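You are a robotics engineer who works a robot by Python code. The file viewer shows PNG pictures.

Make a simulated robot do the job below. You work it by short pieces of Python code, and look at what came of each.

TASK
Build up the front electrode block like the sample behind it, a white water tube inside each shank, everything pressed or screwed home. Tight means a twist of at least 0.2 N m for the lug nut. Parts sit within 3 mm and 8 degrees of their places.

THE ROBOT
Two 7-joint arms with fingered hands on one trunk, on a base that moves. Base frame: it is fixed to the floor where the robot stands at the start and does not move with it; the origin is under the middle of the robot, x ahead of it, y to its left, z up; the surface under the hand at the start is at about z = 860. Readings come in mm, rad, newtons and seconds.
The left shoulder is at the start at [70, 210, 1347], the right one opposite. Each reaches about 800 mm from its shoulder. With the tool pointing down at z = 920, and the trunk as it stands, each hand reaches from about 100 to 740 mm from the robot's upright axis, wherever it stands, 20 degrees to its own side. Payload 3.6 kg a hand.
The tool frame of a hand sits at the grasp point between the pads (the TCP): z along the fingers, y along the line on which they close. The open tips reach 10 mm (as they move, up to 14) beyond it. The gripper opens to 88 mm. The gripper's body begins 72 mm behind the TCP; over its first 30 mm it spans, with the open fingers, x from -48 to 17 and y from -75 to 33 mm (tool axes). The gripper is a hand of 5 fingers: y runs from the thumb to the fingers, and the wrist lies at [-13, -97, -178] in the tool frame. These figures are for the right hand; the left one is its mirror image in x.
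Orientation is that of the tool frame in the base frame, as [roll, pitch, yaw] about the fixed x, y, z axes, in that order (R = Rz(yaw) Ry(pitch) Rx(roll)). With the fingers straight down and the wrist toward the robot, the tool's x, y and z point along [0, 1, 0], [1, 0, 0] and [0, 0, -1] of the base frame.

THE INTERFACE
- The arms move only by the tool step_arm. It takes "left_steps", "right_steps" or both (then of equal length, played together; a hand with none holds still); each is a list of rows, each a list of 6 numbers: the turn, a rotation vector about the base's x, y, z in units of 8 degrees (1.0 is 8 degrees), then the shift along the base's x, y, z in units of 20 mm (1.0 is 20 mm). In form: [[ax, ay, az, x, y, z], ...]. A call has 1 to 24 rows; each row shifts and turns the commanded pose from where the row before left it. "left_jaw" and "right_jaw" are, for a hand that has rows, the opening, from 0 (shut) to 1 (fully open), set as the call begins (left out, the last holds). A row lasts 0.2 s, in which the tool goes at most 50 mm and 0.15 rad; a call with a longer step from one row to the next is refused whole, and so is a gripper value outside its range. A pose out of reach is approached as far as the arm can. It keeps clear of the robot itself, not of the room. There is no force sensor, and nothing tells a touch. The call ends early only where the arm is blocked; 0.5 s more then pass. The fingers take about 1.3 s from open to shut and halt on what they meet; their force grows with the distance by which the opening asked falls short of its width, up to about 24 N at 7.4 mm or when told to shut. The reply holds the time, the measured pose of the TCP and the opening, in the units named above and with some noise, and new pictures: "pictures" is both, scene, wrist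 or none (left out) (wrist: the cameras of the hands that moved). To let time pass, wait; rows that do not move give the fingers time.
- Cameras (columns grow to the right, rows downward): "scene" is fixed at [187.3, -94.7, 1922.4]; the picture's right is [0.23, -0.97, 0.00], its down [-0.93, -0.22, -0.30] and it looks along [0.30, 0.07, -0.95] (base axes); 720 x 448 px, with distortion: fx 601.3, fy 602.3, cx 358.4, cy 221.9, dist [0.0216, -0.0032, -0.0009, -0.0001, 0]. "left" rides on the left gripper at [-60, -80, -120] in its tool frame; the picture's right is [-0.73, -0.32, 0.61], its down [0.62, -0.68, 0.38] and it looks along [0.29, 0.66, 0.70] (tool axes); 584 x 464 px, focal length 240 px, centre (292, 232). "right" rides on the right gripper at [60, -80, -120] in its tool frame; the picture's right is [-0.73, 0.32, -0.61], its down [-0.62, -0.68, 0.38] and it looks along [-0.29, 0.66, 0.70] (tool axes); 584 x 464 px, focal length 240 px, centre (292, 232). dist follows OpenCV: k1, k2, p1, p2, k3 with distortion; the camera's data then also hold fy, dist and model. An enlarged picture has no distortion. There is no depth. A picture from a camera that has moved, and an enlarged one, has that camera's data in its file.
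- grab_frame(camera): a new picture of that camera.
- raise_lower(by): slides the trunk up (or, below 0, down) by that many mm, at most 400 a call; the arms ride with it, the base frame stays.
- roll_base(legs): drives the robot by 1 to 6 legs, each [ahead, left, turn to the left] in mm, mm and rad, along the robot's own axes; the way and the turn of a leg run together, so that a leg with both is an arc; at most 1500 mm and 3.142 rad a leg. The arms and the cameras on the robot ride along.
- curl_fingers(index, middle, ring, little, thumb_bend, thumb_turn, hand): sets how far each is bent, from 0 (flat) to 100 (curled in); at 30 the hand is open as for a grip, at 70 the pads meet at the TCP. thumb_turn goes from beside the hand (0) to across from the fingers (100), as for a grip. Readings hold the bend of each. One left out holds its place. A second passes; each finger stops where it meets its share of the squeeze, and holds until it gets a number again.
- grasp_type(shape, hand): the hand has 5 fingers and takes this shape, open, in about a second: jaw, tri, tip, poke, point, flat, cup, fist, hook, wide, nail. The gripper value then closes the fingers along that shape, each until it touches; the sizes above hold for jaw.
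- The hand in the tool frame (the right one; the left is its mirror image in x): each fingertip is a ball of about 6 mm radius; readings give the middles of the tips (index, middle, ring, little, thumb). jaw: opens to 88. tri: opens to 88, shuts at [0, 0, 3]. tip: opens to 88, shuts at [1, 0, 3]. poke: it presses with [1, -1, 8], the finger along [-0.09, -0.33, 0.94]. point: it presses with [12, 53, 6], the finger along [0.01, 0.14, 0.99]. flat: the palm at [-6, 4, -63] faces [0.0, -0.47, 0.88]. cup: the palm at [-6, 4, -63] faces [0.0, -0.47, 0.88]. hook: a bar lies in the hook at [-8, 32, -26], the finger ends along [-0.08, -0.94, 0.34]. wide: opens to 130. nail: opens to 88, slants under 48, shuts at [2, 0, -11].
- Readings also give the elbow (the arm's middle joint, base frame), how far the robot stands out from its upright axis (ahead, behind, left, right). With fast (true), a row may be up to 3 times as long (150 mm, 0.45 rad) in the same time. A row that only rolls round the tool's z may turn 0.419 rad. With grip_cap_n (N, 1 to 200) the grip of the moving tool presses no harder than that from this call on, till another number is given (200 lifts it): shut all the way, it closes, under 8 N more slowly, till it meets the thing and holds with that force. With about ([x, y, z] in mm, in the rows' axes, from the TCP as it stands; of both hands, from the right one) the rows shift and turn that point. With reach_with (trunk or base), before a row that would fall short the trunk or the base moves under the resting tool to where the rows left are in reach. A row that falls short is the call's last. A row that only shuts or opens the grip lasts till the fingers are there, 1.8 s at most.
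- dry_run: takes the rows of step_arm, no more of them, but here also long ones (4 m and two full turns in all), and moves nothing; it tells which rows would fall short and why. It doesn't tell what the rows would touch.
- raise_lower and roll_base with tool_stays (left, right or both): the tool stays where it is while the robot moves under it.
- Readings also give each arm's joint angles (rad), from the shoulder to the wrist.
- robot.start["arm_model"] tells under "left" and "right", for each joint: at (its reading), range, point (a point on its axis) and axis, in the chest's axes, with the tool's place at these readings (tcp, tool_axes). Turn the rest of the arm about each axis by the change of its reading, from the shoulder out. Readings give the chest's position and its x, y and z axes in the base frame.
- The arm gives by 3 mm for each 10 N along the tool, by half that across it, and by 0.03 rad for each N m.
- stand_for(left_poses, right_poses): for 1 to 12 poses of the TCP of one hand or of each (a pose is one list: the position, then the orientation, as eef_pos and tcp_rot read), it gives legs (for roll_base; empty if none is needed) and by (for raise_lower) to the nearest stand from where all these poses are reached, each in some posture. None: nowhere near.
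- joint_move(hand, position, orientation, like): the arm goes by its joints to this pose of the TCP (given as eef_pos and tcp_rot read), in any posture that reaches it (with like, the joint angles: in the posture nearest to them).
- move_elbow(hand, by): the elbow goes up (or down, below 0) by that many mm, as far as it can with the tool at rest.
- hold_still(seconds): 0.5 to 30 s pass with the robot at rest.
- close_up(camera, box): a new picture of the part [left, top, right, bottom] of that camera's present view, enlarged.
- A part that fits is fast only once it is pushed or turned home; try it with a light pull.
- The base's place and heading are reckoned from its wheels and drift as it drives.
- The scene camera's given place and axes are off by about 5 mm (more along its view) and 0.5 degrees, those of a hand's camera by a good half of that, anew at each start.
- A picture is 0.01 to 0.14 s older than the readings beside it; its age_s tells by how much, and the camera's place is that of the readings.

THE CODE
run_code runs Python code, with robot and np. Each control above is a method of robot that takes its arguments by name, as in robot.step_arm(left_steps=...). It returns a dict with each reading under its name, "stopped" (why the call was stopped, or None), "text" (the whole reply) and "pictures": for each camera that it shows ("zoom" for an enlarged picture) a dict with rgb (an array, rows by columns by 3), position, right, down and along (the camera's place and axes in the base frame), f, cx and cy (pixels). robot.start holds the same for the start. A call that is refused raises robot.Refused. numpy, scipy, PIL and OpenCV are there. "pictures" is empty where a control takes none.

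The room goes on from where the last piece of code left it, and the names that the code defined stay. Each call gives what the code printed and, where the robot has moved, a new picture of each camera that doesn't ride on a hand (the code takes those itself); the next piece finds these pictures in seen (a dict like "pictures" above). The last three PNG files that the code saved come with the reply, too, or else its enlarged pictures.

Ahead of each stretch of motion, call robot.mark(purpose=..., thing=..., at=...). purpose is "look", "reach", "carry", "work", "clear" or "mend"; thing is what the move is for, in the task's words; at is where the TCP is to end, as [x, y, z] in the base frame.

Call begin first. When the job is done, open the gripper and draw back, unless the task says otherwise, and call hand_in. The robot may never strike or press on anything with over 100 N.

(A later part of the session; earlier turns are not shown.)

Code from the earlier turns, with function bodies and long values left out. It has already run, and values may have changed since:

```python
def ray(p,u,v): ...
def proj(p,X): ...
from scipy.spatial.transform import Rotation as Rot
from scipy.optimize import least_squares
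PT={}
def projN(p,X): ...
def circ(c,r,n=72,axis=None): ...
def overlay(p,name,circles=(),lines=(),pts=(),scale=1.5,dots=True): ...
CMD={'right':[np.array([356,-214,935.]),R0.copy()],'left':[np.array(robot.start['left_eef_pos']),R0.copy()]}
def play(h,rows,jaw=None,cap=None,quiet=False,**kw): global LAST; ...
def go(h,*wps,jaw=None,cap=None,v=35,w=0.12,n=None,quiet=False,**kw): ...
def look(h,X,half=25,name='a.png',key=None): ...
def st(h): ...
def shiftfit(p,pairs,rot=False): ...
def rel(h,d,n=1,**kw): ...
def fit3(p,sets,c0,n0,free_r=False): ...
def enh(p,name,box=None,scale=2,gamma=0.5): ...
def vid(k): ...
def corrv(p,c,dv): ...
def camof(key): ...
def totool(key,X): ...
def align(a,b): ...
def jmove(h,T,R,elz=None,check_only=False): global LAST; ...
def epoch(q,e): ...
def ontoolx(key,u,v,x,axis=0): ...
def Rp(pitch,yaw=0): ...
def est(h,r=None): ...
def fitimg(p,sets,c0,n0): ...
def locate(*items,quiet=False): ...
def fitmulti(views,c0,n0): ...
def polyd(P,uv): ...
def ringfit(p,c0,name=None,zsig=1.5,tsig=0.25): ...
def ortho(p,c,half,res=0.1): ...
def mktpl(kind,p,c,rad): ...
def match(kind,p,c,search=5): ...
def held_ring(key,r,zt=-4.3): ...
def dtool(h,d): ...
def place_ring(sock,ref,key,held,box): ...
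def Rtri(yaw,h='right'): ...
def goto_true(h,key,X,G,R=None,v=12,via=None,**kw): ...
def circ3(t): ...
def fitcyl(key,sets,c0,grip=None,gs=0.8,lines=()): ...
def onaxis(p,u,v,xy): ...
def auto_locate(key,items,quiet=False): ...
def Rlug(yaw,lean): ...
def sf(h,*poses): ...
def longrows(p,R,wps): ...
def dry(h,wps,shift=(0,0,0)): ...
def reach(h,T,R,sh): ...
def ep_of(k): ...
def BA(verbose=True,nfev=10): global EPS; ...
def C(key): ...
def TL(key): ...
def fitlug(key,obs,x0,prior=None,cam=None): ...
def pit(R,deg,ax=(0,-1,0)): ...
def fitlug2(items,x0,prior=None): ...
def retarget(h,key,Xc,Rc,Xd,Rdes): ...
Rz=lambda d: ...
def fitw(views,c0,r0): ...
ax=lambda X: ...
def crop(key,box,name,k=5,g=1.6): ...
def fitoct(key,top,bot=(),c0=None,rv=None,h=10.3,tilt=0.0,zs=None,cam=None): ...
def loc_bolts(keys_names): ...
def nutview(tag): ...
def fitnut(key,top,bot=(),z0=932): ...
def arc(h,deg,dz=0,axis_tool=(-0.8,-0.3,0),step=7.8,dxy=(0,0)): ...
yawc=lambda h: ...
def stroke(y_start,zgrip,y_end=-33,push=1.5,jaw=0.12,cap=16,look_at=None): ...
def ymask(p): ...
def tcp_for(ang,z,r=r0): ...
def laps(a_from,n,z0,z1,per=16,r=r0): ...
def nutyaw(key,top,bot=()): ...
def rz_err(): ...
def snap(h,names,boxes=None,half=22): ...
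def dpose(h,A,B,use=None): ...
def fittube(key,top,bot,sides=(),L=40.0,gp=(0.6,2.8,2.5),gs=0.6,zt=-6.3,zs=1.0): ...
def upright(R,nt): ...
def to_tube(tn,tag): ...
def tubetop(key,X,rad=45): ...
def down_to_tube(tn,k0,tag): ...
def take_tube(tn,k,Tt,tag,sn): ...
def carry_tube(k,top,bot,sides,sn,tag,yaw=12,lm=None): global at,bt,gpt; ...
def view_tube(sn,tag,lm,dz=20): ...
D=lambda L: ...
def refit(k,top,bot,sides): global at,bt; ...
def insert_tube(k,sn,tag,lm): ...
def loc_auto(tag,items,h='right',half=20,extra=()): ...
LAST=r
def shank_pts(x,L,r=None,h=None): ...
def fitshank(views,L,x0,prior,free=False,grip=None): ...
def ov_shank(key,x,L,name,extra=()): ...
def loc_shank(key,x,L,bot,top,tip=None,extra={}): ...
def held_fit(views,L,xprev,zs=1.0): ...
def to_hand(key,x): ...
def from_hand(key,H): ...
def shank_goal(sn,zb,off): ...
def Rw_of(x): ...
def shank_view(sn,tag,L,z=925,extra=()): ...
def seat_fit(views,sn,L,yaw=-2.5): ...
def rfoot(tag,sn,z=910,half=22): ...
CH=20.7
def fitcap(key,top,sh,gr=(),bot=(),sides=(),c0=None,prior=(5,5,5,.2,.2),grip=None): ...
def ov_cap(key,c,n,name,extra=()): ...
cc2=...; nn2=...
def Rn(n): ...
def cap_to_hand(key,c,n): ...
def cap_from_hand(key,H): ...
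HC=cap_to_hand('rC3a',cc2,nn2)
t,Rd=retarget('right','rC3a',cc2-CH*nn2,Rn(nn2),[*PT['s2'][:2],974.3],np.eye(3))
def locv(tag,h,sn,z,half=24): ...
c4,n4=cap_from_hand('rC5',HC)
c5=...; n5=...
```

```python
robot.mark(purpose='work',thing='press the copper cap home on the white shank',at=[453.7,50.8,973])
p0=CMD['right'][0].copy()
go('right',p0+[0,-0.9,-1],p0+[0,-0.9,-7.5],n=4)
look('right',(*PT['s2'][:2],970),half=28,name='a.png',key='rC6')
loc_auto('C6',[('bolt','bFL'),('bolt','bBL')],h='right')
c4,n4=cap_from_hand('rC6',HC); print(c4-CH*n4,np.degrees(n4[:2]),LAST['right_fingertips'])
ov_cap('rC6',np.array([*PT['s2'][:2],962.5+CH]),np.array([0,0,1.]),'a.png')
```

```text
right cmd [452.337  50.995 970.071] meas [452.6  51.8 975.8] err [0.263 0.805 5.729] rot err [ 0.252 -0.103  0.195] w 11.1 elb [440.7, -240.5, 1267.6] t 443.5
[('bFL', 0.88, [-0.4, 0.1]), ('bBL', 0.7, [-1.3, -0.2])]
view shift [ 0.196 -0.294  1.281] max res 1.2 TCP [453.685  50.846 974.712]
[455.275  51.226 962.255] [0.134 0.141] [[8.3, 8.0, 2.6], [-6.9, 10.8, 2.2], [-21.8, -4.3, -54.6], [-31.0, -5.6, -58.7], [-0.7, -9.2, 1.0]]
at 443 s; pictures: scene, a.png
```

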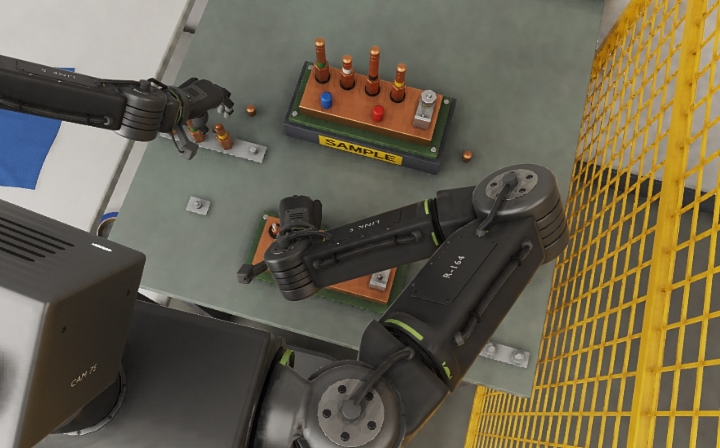

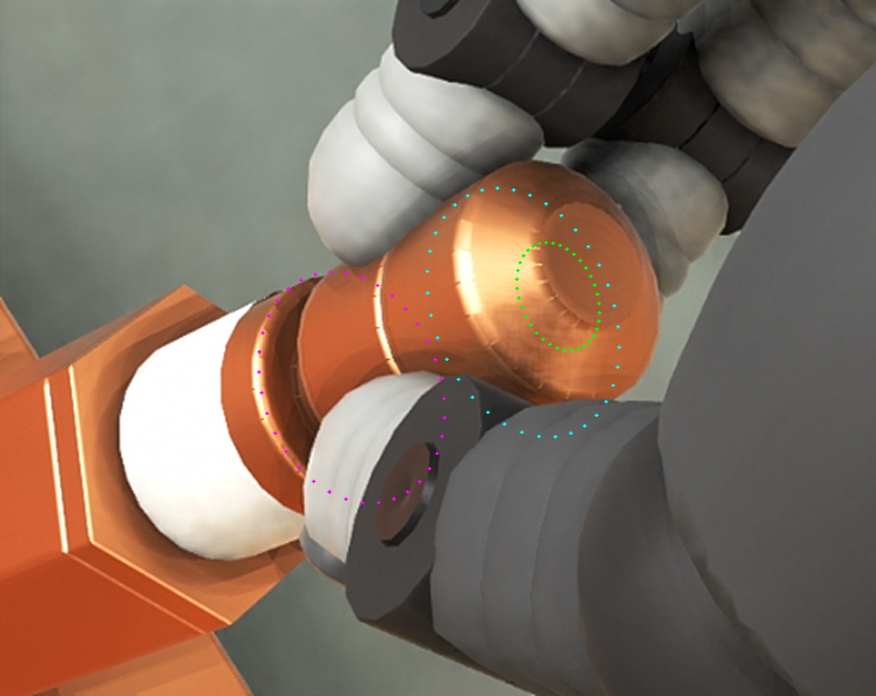

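```python
c6,n6=fitcap('rC6',D([(588,265)])[0],D([(470,222),(464,265),(472,305),(497,348),(535,388),(530,160),(590,180),(640,235),(659,300),(650,360)]),D([(388,255),(380,290),(383,335),(397,372)]),D([(318,282),(300,330),(298,370),(318,420)]),D([(420,225),(350,265)]),c0=np.array([*PT['s2'][:2],987]),prior=(1,1,2,.2,.2))
ov_cap('rC6',c6,n6,'a.png',extra=[((*PT['s2'][:2],962.5),8.25),(c6-12*n6,8.05,n6)])
# compare with the sample's caps
look('right',(742,60,1030),half=60,name='b.png')
look('left',(742,60,1030),half=60,name='c.png')
print(PT['Sw'],PT['Sg'])
```

```text
cap top [455.805  51.834 986.823] lean [0.148 3.089] bottom [455.752  50.718 966.153] tool [ -0.497   3.081 -11.933] res 2.6
[ 744.989   38.284 1032.093] [ 745.714   84.695 1063.113]
at 443 s; pictures: a.png, b.png, c.png
```

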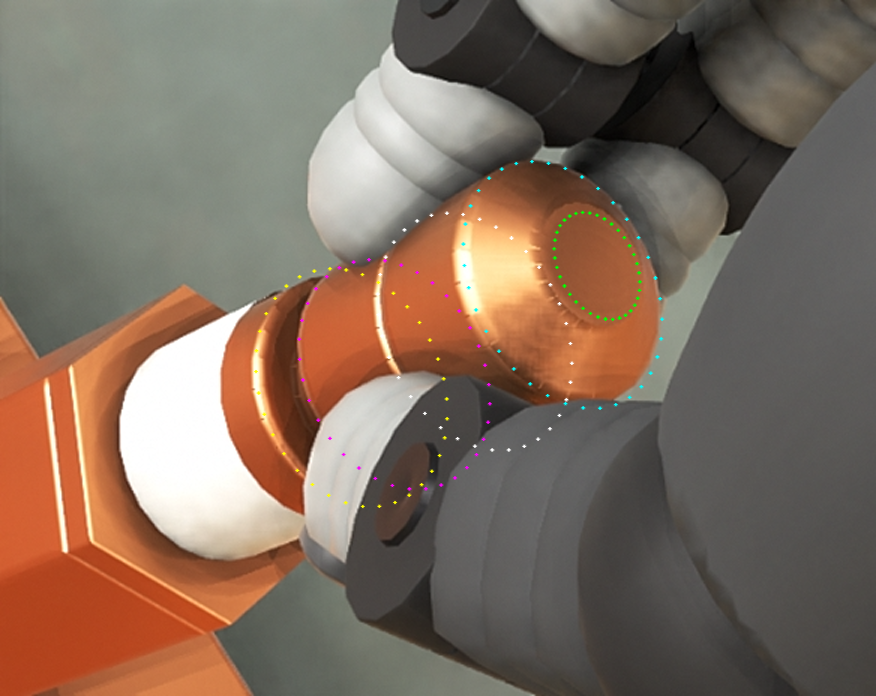

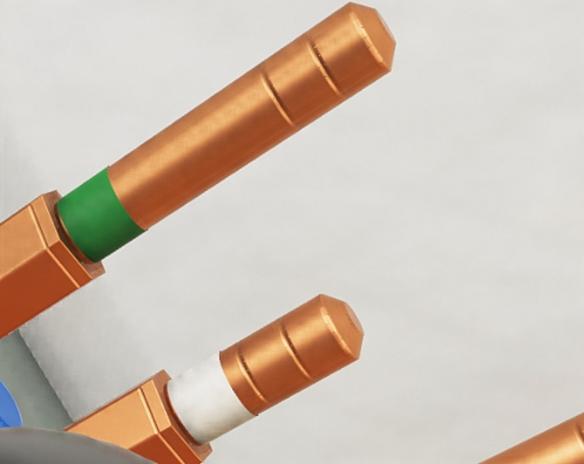

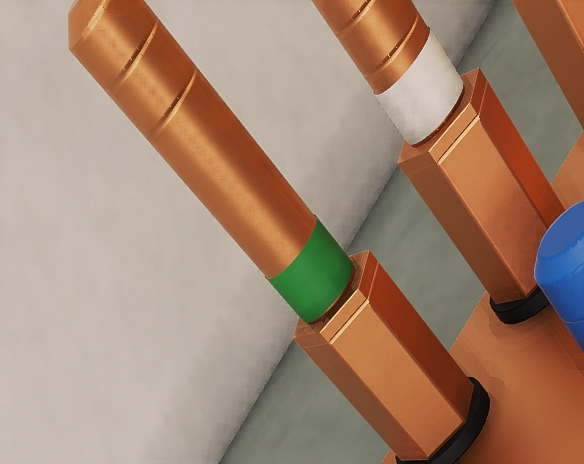

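```python
GiR=np.array([7.8,18.6+0.8,3.1])
off=np.array([1.2,-0.2,3.0])   # true minus commanded when unloaded (rC4, rC5)
R=CMD['right'][1]; p0=CMD['right'][0].copy()
top=np.array([455.4,51.4,986.8])
t=top+[0,0,6+2.5]-R@GiR-off
print(t-p0)
play('right',[[0,0,0,0,0,0.1]],jaw=0.3,cap=24,quiet=True); CMD['right'][0]=CMD['right'][0]+[0,0,2]
go('right',np.array([p0[0],p0[1],t[2]+1]),t,v=14)
print(LAST['right_fingertips'])
look('right',(*PT['s2'][:2],980),half=30,name='a.png',key='rC7')
loc_auto('C7',[('bolt','bFL'),('bolt','bBL')],h='right')
T,Rr=TL('rC7'); ti=T+Rr@np.array(LAST['right_fingertips'][0]); print('index tip',ti)
overlay(C('rC7'),'a.png',circles=[(c6,3.5,n6),(c6-3.1*n6,8.15,n6),(ti,6,C('rC7')['along'])])
```

```text
[-13.914 -13.254  24.641]
right cmd [438.423  37.741 994.711] meas [439.   38.9 997.1] err [0.577 1.159 2.389] rot err [0.213 0.005 0.245] w 25.3 elb [453.1, -225.2, 1312.5] t 445.8
[[7.5, 18.8, 3.0], [-7.5, 19.2, 2.8], [-20.7, -6.4, -47.0], [-29.6, -7.0, -51.8], [0.4, -20.4, 3.0]]
[('bFL', 0.9, [0.4, 0.5]), ('bBL', 0.62, [0.3, 0.0])]
view shift [-0.316 -0.285 -0.118] max res 1.2 TCP [440.345  37.86  996.286]
index tip [455.602  51.312 994.057]
at 446 s; pictures: scene, a.png
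```

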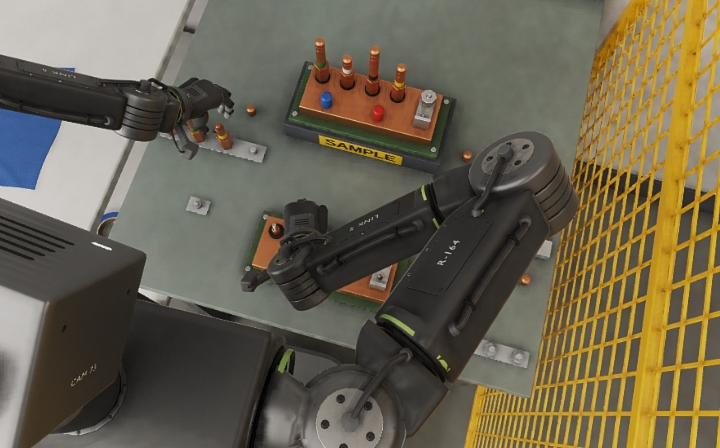

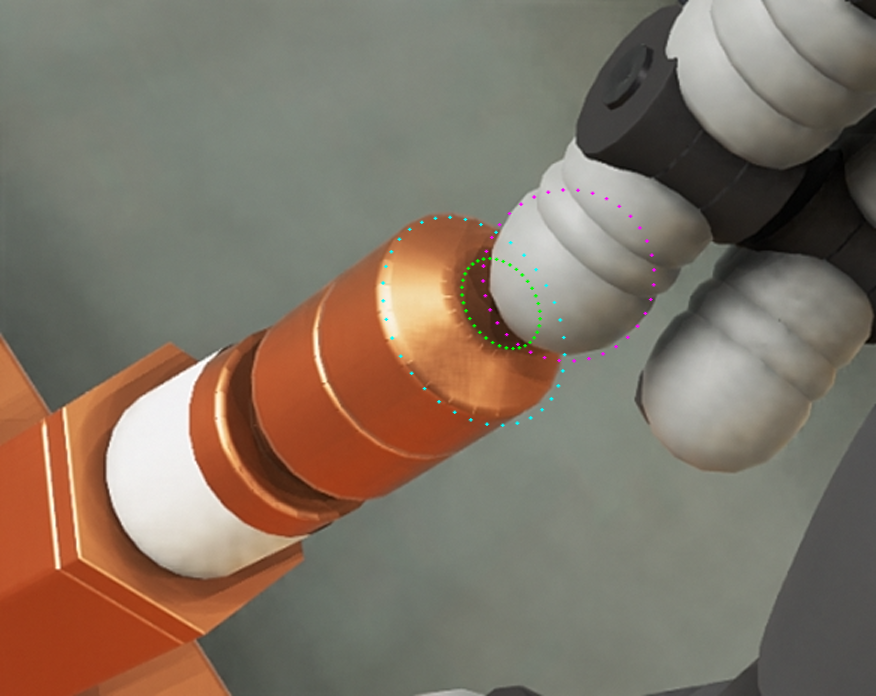

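```python
pP=CMD['right'][0].copy()
rel('right',[0,0,-14],n=5)
look('right',(*PT['s2'][:2],974),half=30,name='a.png',key='rC8')
loc_auto('C8',[('bolt','bFL'),('bolt','bBL')],h='right')
T,Rr=TL('rC8'); ti=T+Rr@np.array(LAST['right_fingertips'][0]); print('index tip',ti,LAST['right_fingertips'])
ov_cap('rC8',np.array([*PT['s2'][:2],962.5+CH]),np.array([0,0,1.]),'a.png')
```

```text
right cmd [438.423  37.741 980.711] meas [438.3  37.7 992.5] err [-0.123 -0.041 11.789] rot err [ 0.544 -0.91   0.131] w 25.8 elb [454.4, -226.1, 1308.9] t 447.4
[('bFL', 0.91, [-1.6, 0.6]), ('bBL', 0.62, [-1.7, 0.2])]
view shift [ 1.562 -0.489  0.118] max res 0.9 TCP [439.403  37.887 990.925]
index tip [451.918  48.879 989.602] [[6.1, 15.4, 2.2], [-7.5, 19.2, 2.8], [-20.7, -6.4, -47.0], [-29.6, -7.0, -51.8], [0.4, -20.4, 3.0]]
at 447 s; pictures: scene, a.png
```

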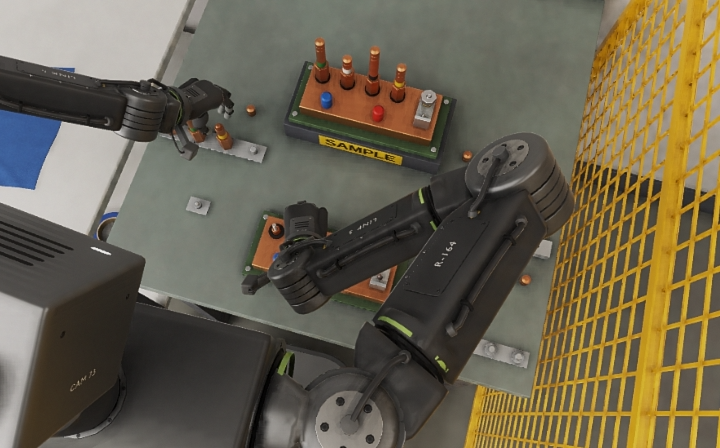

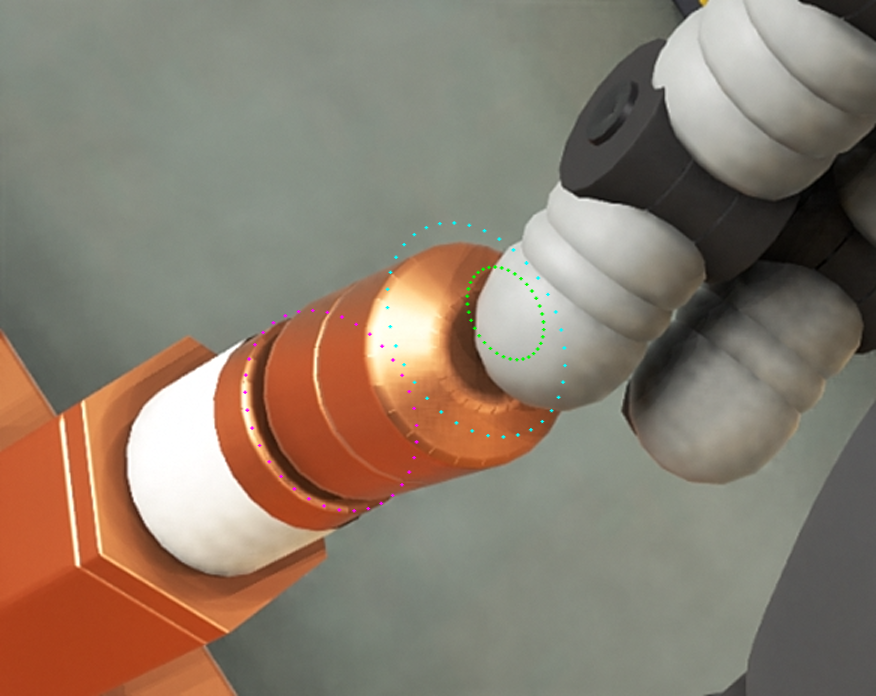

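```python
c8,n8=fitcap('rC8',D([(490,345)])[0],D([(385,285),(371,330),(377,380),(410,435),(455,465),(460,243),(505,462),(550,420)]),D([(333,305),(317,360),(335,435),(385,478)]),D([(290,325),(267,370),(275,435),(310,480),(365,498)]),D([(350,287),(420,487)]),c0=np.array([*PT['s2'][:2],985]),prior=(3,3,3,.3,.3))
ov_cap('rC8',c8,n8,'a.png',extra=[((*PT['s2'][:2],962.5),8.25),(c8-12*n8,8.05,n8)])
xw=np.array([*PT['s2'][:2],906.2,np.radians(-2.5),0,0])
ov_shank('rC8',xw,66.3,'b.png',extra=[((*PT['s2'][:2],962.5),8.25)])
```

```text
cap top [454.902  49.736 980.513] lean [-13.967  -1.939] bottom [459.948  50.437 960.45 ] tool [ 6.375 17.779 11.501] res 1.5
at 447 s; pictures: a.png, b.png
```

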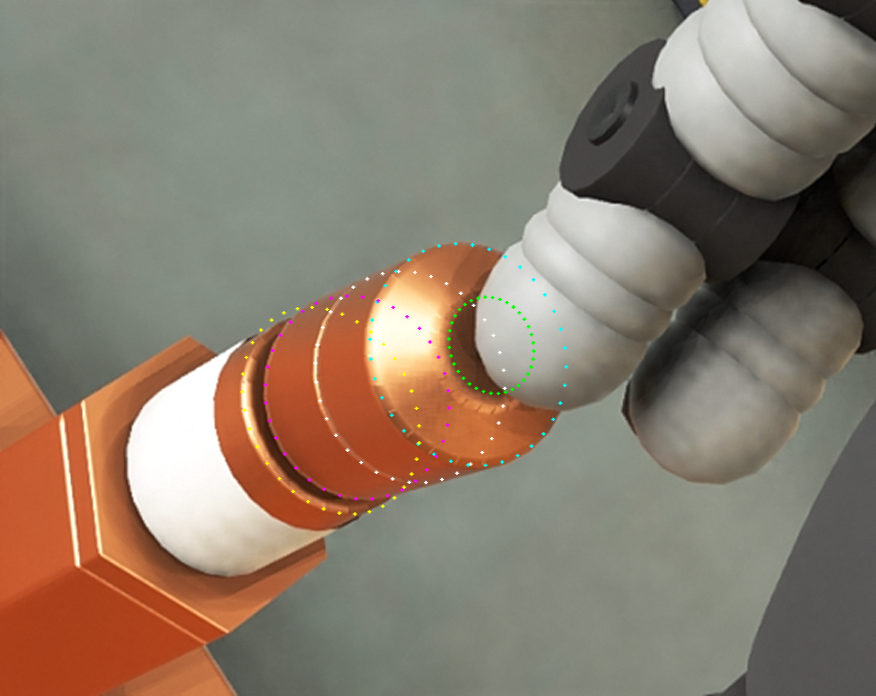

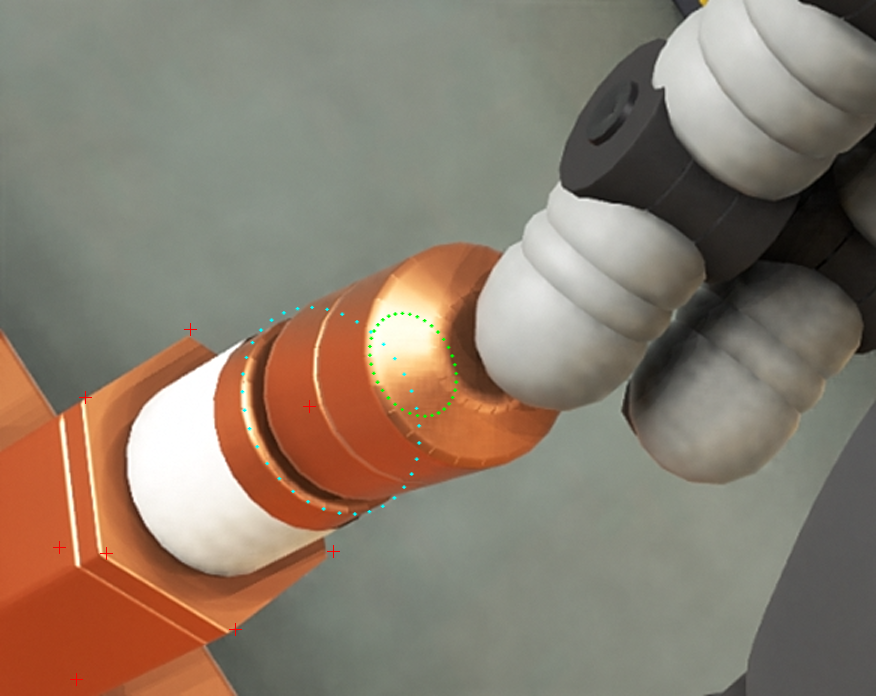

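```python
rel('right',[3.8,2.3,-0.5],n=3)
look('right',(*PT['s2'][:2],974),half=30,name='a.png',key='rC9')
loc_auto('C9',[('bolt','bFL'),('bolt','bBL')],h='right')
T,Rr=TL('rC9'); ti=T+Rr@np.array(LAST['right_fingertips'][0]); print('index tip',ti,LAST['right_fingertips'])
ov_cap('rC9',np.array([*PT['s2'][:2],962.5+CH]),np.array([0,0,1.]),'a.png')
```

```text
right cmd [442.223  40.041 980.211] meas [439.2  38.3 991.5] err [-3.023 -1.741 11.289] rot err [ 0.707 -0.85   0.301] w 24.0 elb [454.4, -226.1, 1308.9] t 448.5
[('bFL', 0.92, [-1.7, 0.5]), ('bBL', 0.63, [-1.5, 0.1])]
view shift [ 1.743 -0.281 -0.299] max res 0.8 TCP [441.059  38.56  990.665]
index tip [457.27   52.    988.019] [[7.2, 19.6, 3.8], [-7.5, 19.2, 2.8], [-20.7, -6.4, -47.0], [-29.6, -7.0, -51.8], [0.4, -20.4, 3.0]]
at 448 s; pictures: scene, a.png
```

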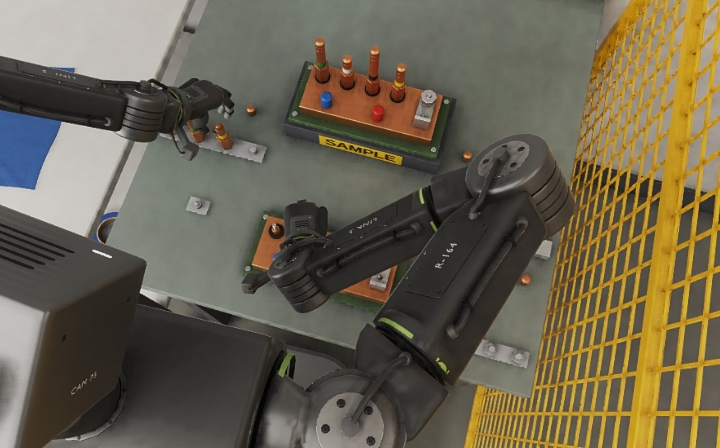

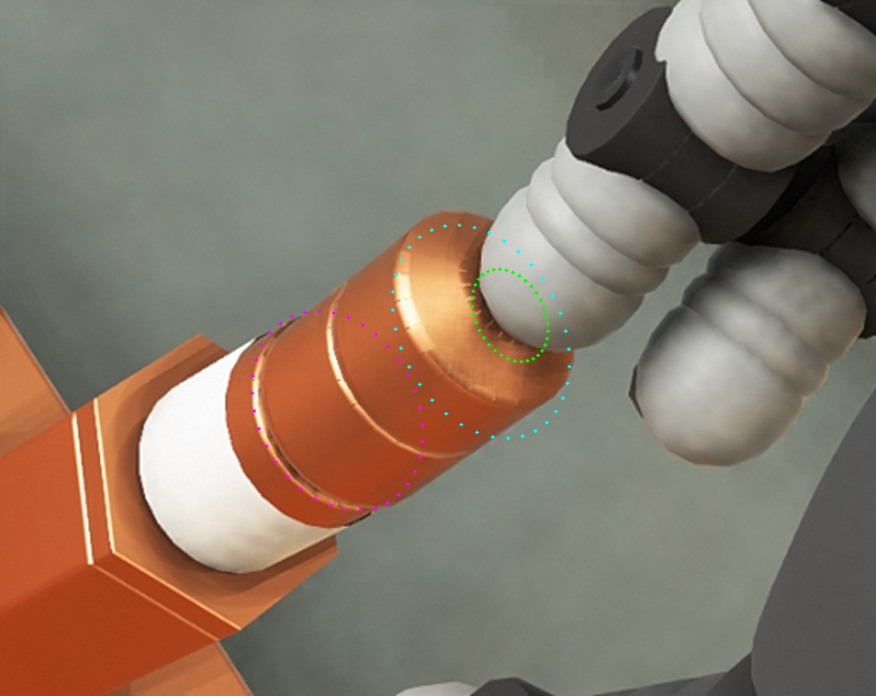

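```python
p0=CMD['right'][0].copy()
go('right',p0+[-1.6,-0.8,0],p0+[-3,-1.8,13],v=5,n=5)
look('right',(*PT['s2'][:2],974),half=30,name='a.png',key='rC10')
loc_auto('C10',[('bolt','bFL'),('bolt','bBL')],h='right')
T,Rr=TL('rC10'); ti=T+Rr@np.array(LAST['right_fingertips'][0]); print('index tip',ti,LAST['right_fingertips'])
ov_cap('rC10',np.array([*PT['s2'][:2],962.5+CH]),np.array([0,0,1.]),'a.png')
```

```text
right cmd [439.223  38.241 993.211] meas [439.7  38.8 996.8] err [0.477 0.559 3.589] rot err [0.174 0.112 0.239] w 26.0 elb [455.6, -224.6, 1313.3] t 450.0
[('bFL', 0.91, [-1.4, 0.0]), ('bBL', 0.62, [-1.7, -0.5])]
view shift [1.315 0.056 0.404] max res 1.3 TCP [440.524  37.915 995.765]
index tip [455.425  51.912 992.291] [[8.2, 18.6, 4.1], [-7.5, 19.2, 2.8], [-20.7, -6.4, -47.0], [-29.6, -7.0, -51.8], [0.4, -20.4, 3.0]]
at 450 s; pictures: scene, a.png
```

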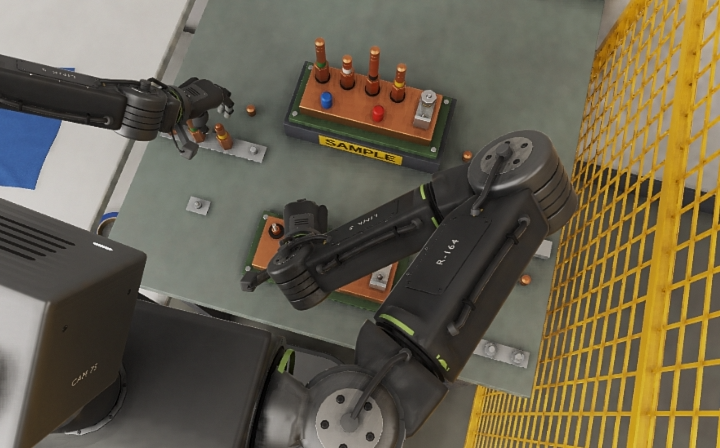

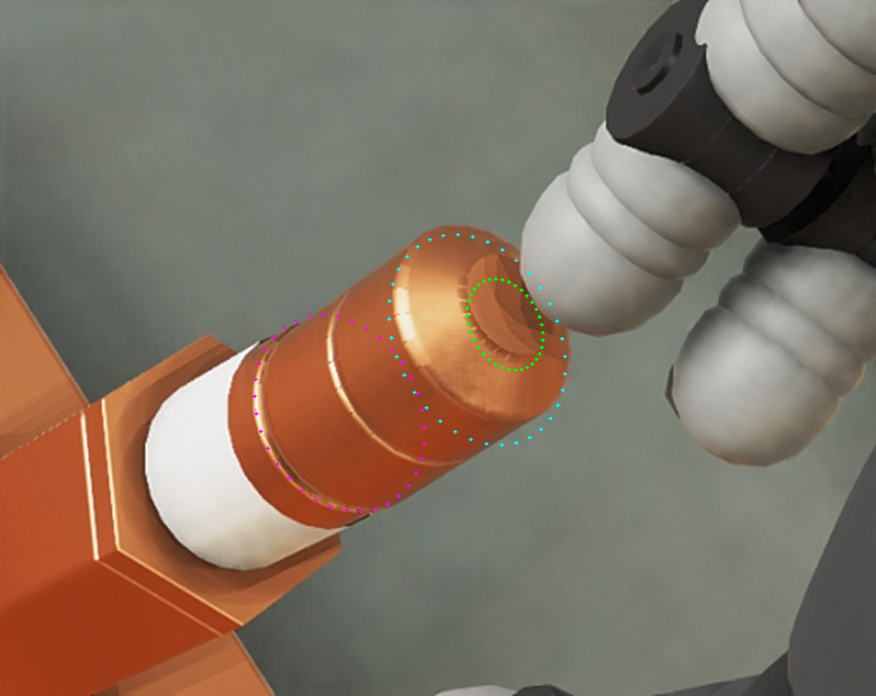

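```python
def fitcap_on(key,sn,top,sh,gr=(),bot=(),sides=(),z0=983.2,piv=5.0):
    """cap whose axis passes through the shank's axis piv mm above the cap's mouth"""
    p=C(key)
    def pose(x):
        n=np.array([x[1],x[2],1.]); n/=np.linalg.norm(n); return np.array([*PT[sn][:2],x[0]])+np.array([x[3],x[4],0])+n*(CH-piv),n
    def f(x):
        c,n=pose(x); e=[]
        if top is not None: e+=list((proj(p,c)-top)/2.5)
        for uvs,rad,off in ((sh,8.15,-3.1),(gr,8.05,-12.0),(bot,8.0,-CH)):
            if len(uvs): e+=list(polyd(projN(p,circ(c+n*off,rad,72,n)),np.array(uvs,float))/1.5)
        for uv in sides:
            o,d=ray(p,*uv); m=np.cross(d,n); m/=np.linalg.norm(m); e.append((abs((o-c)@m)-8.1)/0.15)
        return np.array(e+[x[3]/0.2,x[4]/0.2])
    s=least_squares(f,[z0-CH+piv,0,0,0,0],x_scale=[1,.05,.05,1,1],loss='soft_l1'); c,n=pose(s.x)
    print('cap top',c,'lean',np.degrees(n[:2]),'bottom',c-CH*n,'res',np.abs(s.fun).max().round(1)); return c,n
loc_shank('rC10',xw,66.3,[],D([(210,335),(103,398),(119,549),(243,624),(341,552)]))
args=(D([(503,305)])[0],D([(412,255),(402,295),(412,345),(445,392),(490,415),(455,225),(500,240),(568,350),(562,392)]),D([(345,298),(331,340),(345,400),(390,450),(440,465)]),D([(275,343),(262,385),(275,445),(315,490),(360,507)]),D([(370,277),(480,449)]))
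c10,n10=fitcap_on('rC10','s2',*args)
ov_cap('rC10',c10,n10,'a.png',extra=[((*PT['s2'][:2],962.5),8.25),(c10-12*n10,8.05,n10)])
look('right',(*PT['s2'][:2],968),half=10,name='b.png',key='rC10b'); overlay(C('rC10b'),'b.png')
```

```text
view shift [0.826 0.253 1.483] max res 1.7 TCP [440.034  38.112 996.845]
cap top [457.085  51.977 983.729] lean [4.918 2.575] bottom [455.308  51.047 963.126] res 3.2
at 450 s; pictures: a.png, b.png
```

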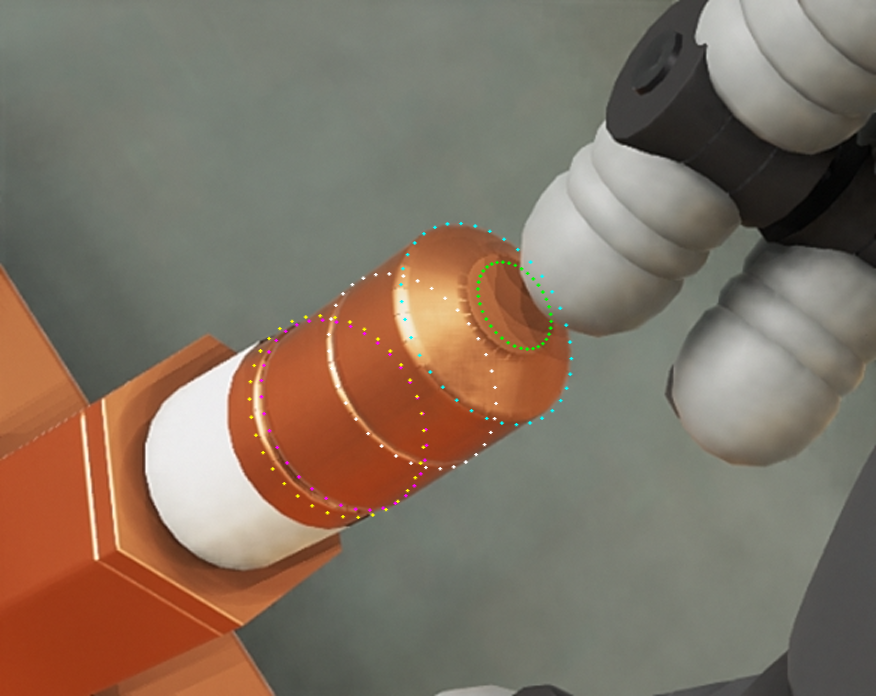

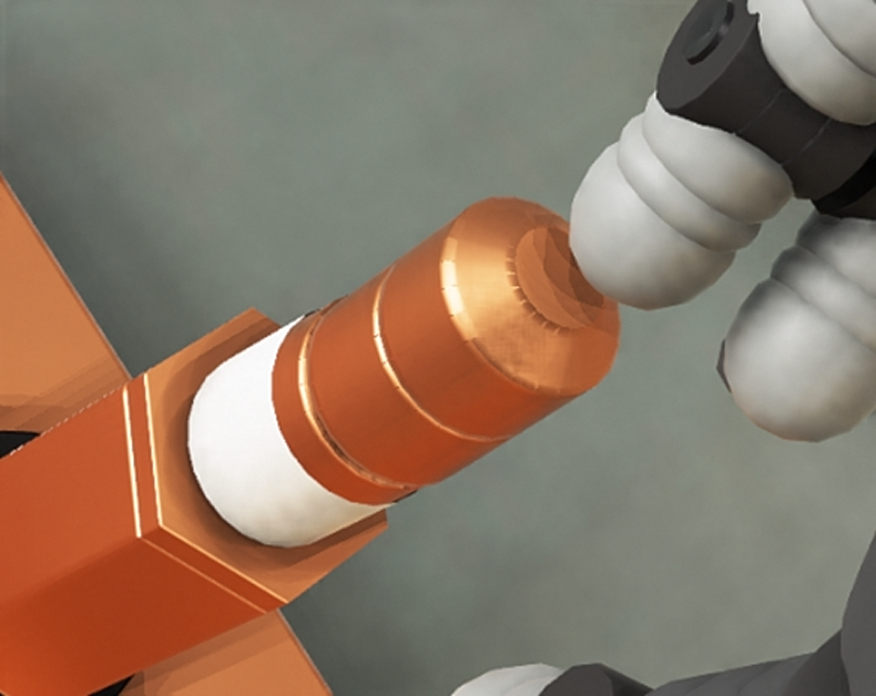

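```python
p0=CMD['right'][0].copy()
go('right',p0+[0,-0.6,-4],p0+[0.3,-0.4,-12],v=5,n=4)
look('right',(*PT['s2'][:2],974),half=30,name='a.png',key='rC11')
loc_auto('C11',[('bolt','bFL'),('bolt','bBL')],h='right')
T,Rr=TL('rC11'); ti=T+Rr@np.array(LAST['right_fingertips'][0]); print('index tip',ti,LAST['right_fingertips'])
ov_cap('rC11',np.array([*PT['s2'][:2],962.5+CH]),np.array([0,0,1.]),'a.png')
```

```text
right cmd [439.523  37.841 981.211] meas [440.   38.8 990.1] err [0.477 0.959 8.889] rot err [ 0.501 -0.621  0.285] w 26.6 elb [455.5, -227.9, 1303.2] t 450.9
[('bFL', 0.91, [-0.7, -0.3]), ('bBL', 0.63, [-0.4, -0.7])]
view shift [ 0.8    0.552 -0.476] max res 0.9 TCP [440.006  37.813 989.734]
index tip [454.672  49.84  987.269] [[6.4, 17.7, 3.4], [-7.5, 19.2, 2.8], [-20.7, -6.4, -47.0], [-29.6, -7.0, -51.8], [0.4, -20.4, 3.0]]
at 451 s; pictures: scene, a.png
```

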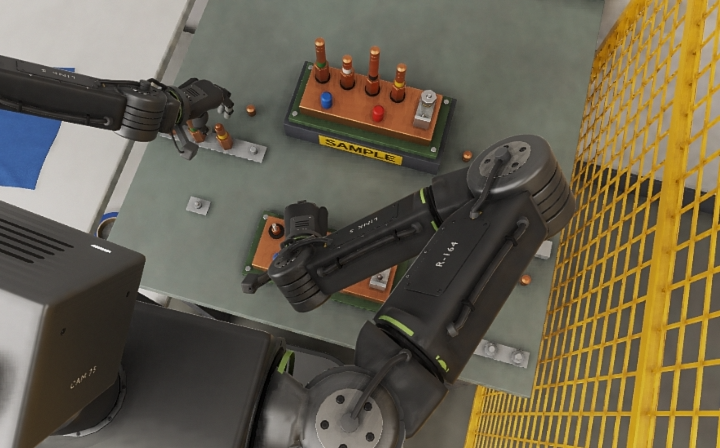

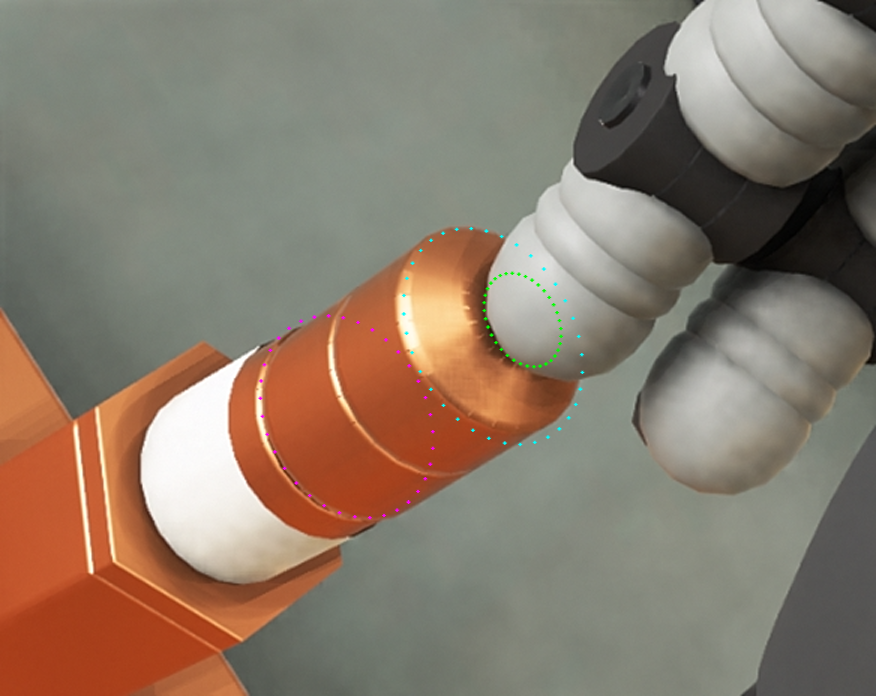

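```python
rel('right',[0.5,0.5,-3.5],n=2)
look('right',(*PT['s2'][:2],974),half=30,name='a.png',key='rC12')
loc_auto('C12',[('bolt','bFL'),('bolt','bBL')],h='right')
print(LAST['right_fingertips'])
ov_cap('rC12',np.array([*PT['s2'][:2],962.5+CH]),np.array([0,0,1.]),'a.png')
R=CMD['right'][1]; p0=CMD['right'][0].copy()
off=np.array([1.2,-0.2,3.0])
tg=np.array([*PT['s2'][:2],983.2-9])-R@np.array([-0.3,1.5,2.8])-off
print(tg)
go('right',np.array([p0[0],p0[1],993]),np.array([tg[0],tg[1],992]),tg,v=10)
look('right',(*PT['s2'][:2],972),half=30,name='b.png',key='rC13')
loc_auto('C13',[('bolt','bFL'),('bolt','bBL')],h='right')
ov_cap('rC13',np.array([*PT['s2'][:2],962.5+CH]),np.array([0,0,1.]),'b.png')
print(totool('rC13',[*PT['s2'][:2],983.2-9]),LAST['right_fingertips'])
```

```text
right cmd [440.023  38.341 977.711] meas [439.7  38.9 991. ] err [-0.323  0.559 13.289] rot err [ 0.744 -0.959  0.078] w 26.1 elb [454.4, -223.3, 1308.0] t 451.9
[('bFL', 0.9, [-1.0, 0.3]), ('bBL', 0.62, [-1.3, -0.3])]
view shift [ 0.961 -0.178  0.288] max res 1.5 TCP [441.482  38.853 988.433]
[[7.4, 17.8, 2.3], [-7.5, 19.2, 2.8], [-20.7, -6.4, -47.0], [-29.6, -7.0, -51.8], [0.4, -20.4, 3.0]]
[452.247  51.288 973.883]
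right cmd [452.247  51.288 973.883] meas [451.6  51.4 978.5] err [-0.647  0.112  4.617] rot err [0.174 0.112 0.239] w 26.4 elb [459.7, -212.8, 1303.0] t 453.7
[('bFL', 0.91, [-0.8, 0.6]), ('bBL', 0.73, [-0.4, 0.3])]
view shift [ 0.921 -0.334 -0.685] max res 0.7 TCP [453.248  50.312 977.493]
[0.379 1.919 3.395] [[8.2, 19.3, 3.3], [-7.5, 19.2, 2.8], [-20.7, -6.4, -47.0], [-29.6, -7.0, -51.8], [0.4, -20.4, 3.0]]
at 454 s; pictures: scene, a.png, b.png
```

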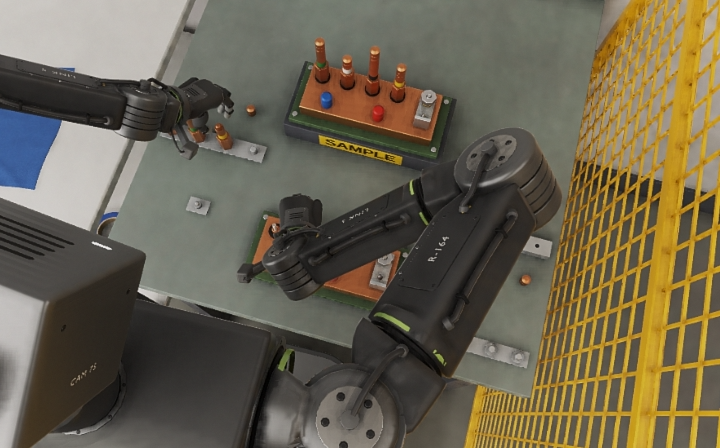

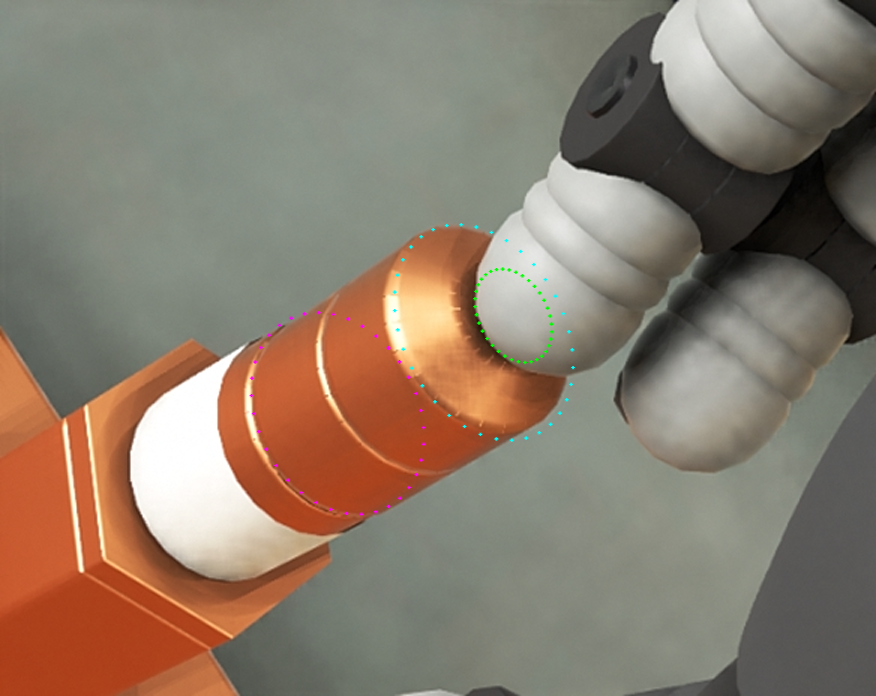

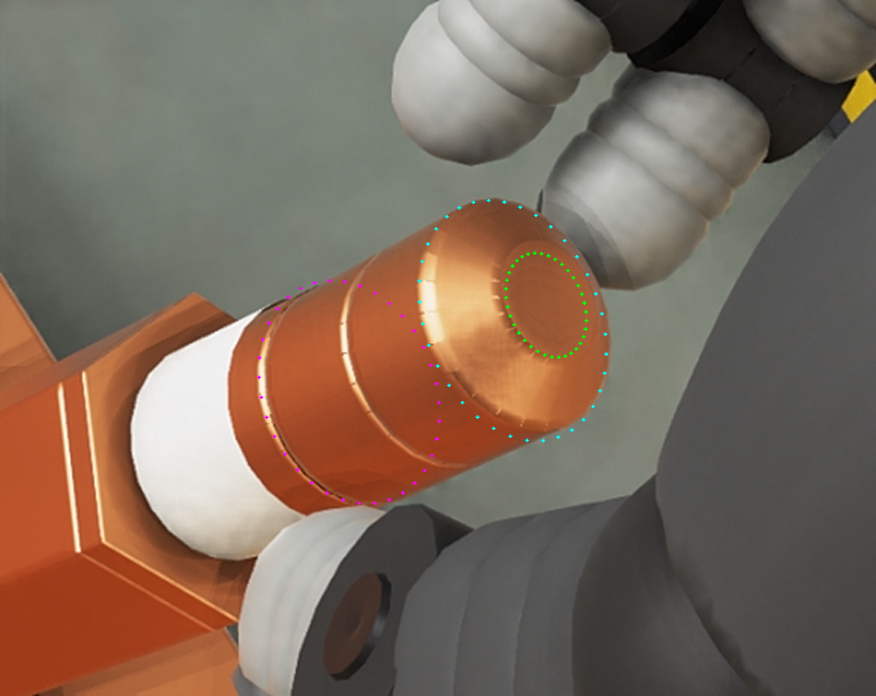

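```python
robot.mark(purpose='work',thing='light pull on the copper cap',at=[453.5,50.5,981])
rel('right',[0.5,0.4,0],n=1,jaw=0.1,cap=8); print(LAST['right_fingertips'])
rel('right',[0,0,4.5],n=2); print(LAST['right_fingertips'])
look('right',(*PT['s2'][:2],968),half=32,name='b.png',key='rC14')
loc_auto('C14',[('bolt','bFL'),('bolt','bBL')],h='right')
ov_cap('rC14',np.array([*PT['s2'][:2],962.5+CH]),np.array([0,0,1.]),'b.png')
look('right',(*PT['s2'][:2],915),half=25,name='a.png',key='rC14b'); ov_shank('rC14b',xw,66.3,'a.png')
```

```text
right cmd [452.747  51.688 973.883] meas [452.1  51.5 977.8] err [-0.647 -0.188  3.917] rot err [0.174 0.112 0.239] w 13.7 elb [459.7, -212.8, 1303.0] t 455.1
[[7.0, 11.5, 3.0], [-6.9, 12.1, 3.3], [-21.2, -5.7, -50.4], [-30.0, -6.9, -55.2], [0.3, -10.2, 2.7]]
right cmd [452.747  51.688 978.383] meas [451.1  51.1 981. ] err [-1.647 -0.588  2.617] rot err [0.174 0.112 0.239] w 11.5 elb [460.8, -214.7, 1305.6] t 456.1
[[6.7, 13.1, 3.6], [-7.7, 12.3, 4.6], [-20.8, -4.6, -54.2], [-31.2, -4.6, -59.0], [1.5, -9.1, 1.9]]
[('bFL', 0.91, [-2.2, -0.4]), ('bBL', 0.74, [-1.9, -0.8])]
view shift [ 2.233  0.606 -0.4  ] max res 1.0 TCP [453.146  49.869 980.594]
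at 456 s; pictures: scene, b.png, a.png
```

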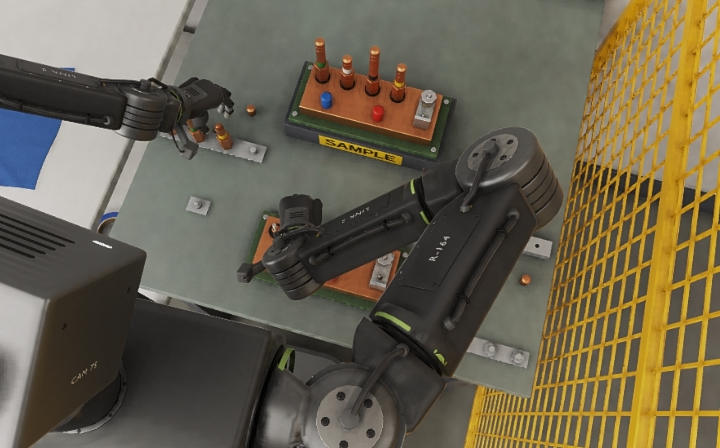

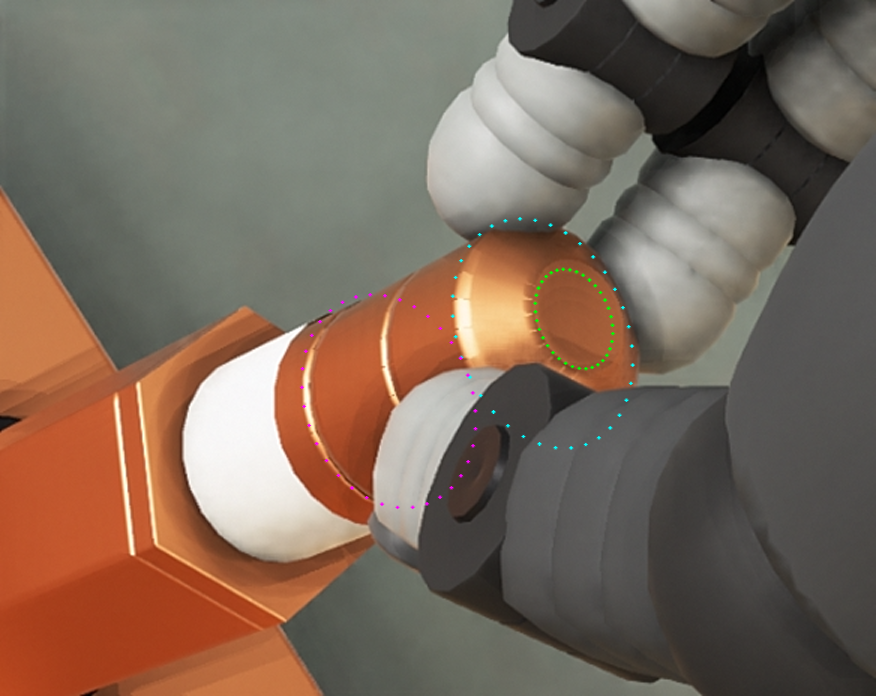

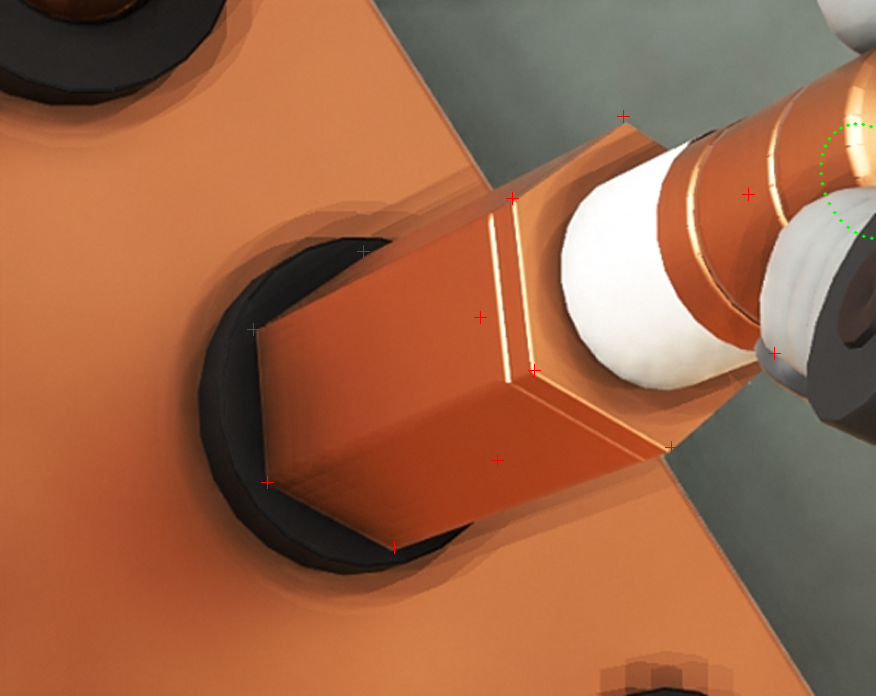

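```python
robot.mark(purpose='clear',thing='copper cap on the white shank',at=[453,51,1005])
p0=CMD['right'][0].copy()
play('right',[[0,0,0,0,0,0]],jaw=0.3,cap=12,quiet=True)
look('right',(*PT['s2'][:2],968),half=32,name='b.png',key='rC15')
loc_auto('C15',[('bolt','bFL'),('bolt','bBL')],h='right')
ov_cap('rC15',np.array([*PT['s2'][:2],962.5+CH]),np.array([0,0,1.]),'b.png')
robot.mark(purpose='reach',thing='copper cap for the yellow shank',at=[480,-348,875])
go('right',p0+[0,0,24],(np.array([470,10,1005]),Rtri(0)),(np.array([490,-110,985]),Rtri(-25)),v=30)
print(LAST['stands out'],LAST['right_joint angles'])
```

```text
[('bFL', 0.91, [0.3, 1.5]), ('bBL', 0.74, [0.7, 1.1])]
view shift [-0.106 -1.141 -0.86 ] max res 0.8 TCP [452.717  49.983 981.231]
right cmd [ 490. -110.  985.] meas [ 489.5 -110.7  988.9] err [-0.5 -0.7  3.9] rot err [ 0.239 -0.024 -0.11 ] w 28.1 elb [420.3, -285.0, 1366.0] t 460.1
[556.0, 267.0, 474.0, 470.0] [1.737, 0.698, -2.567, 2.356, 0.449, -1.401, 2.463]
at 460 s; pictures: scene, b.png
```

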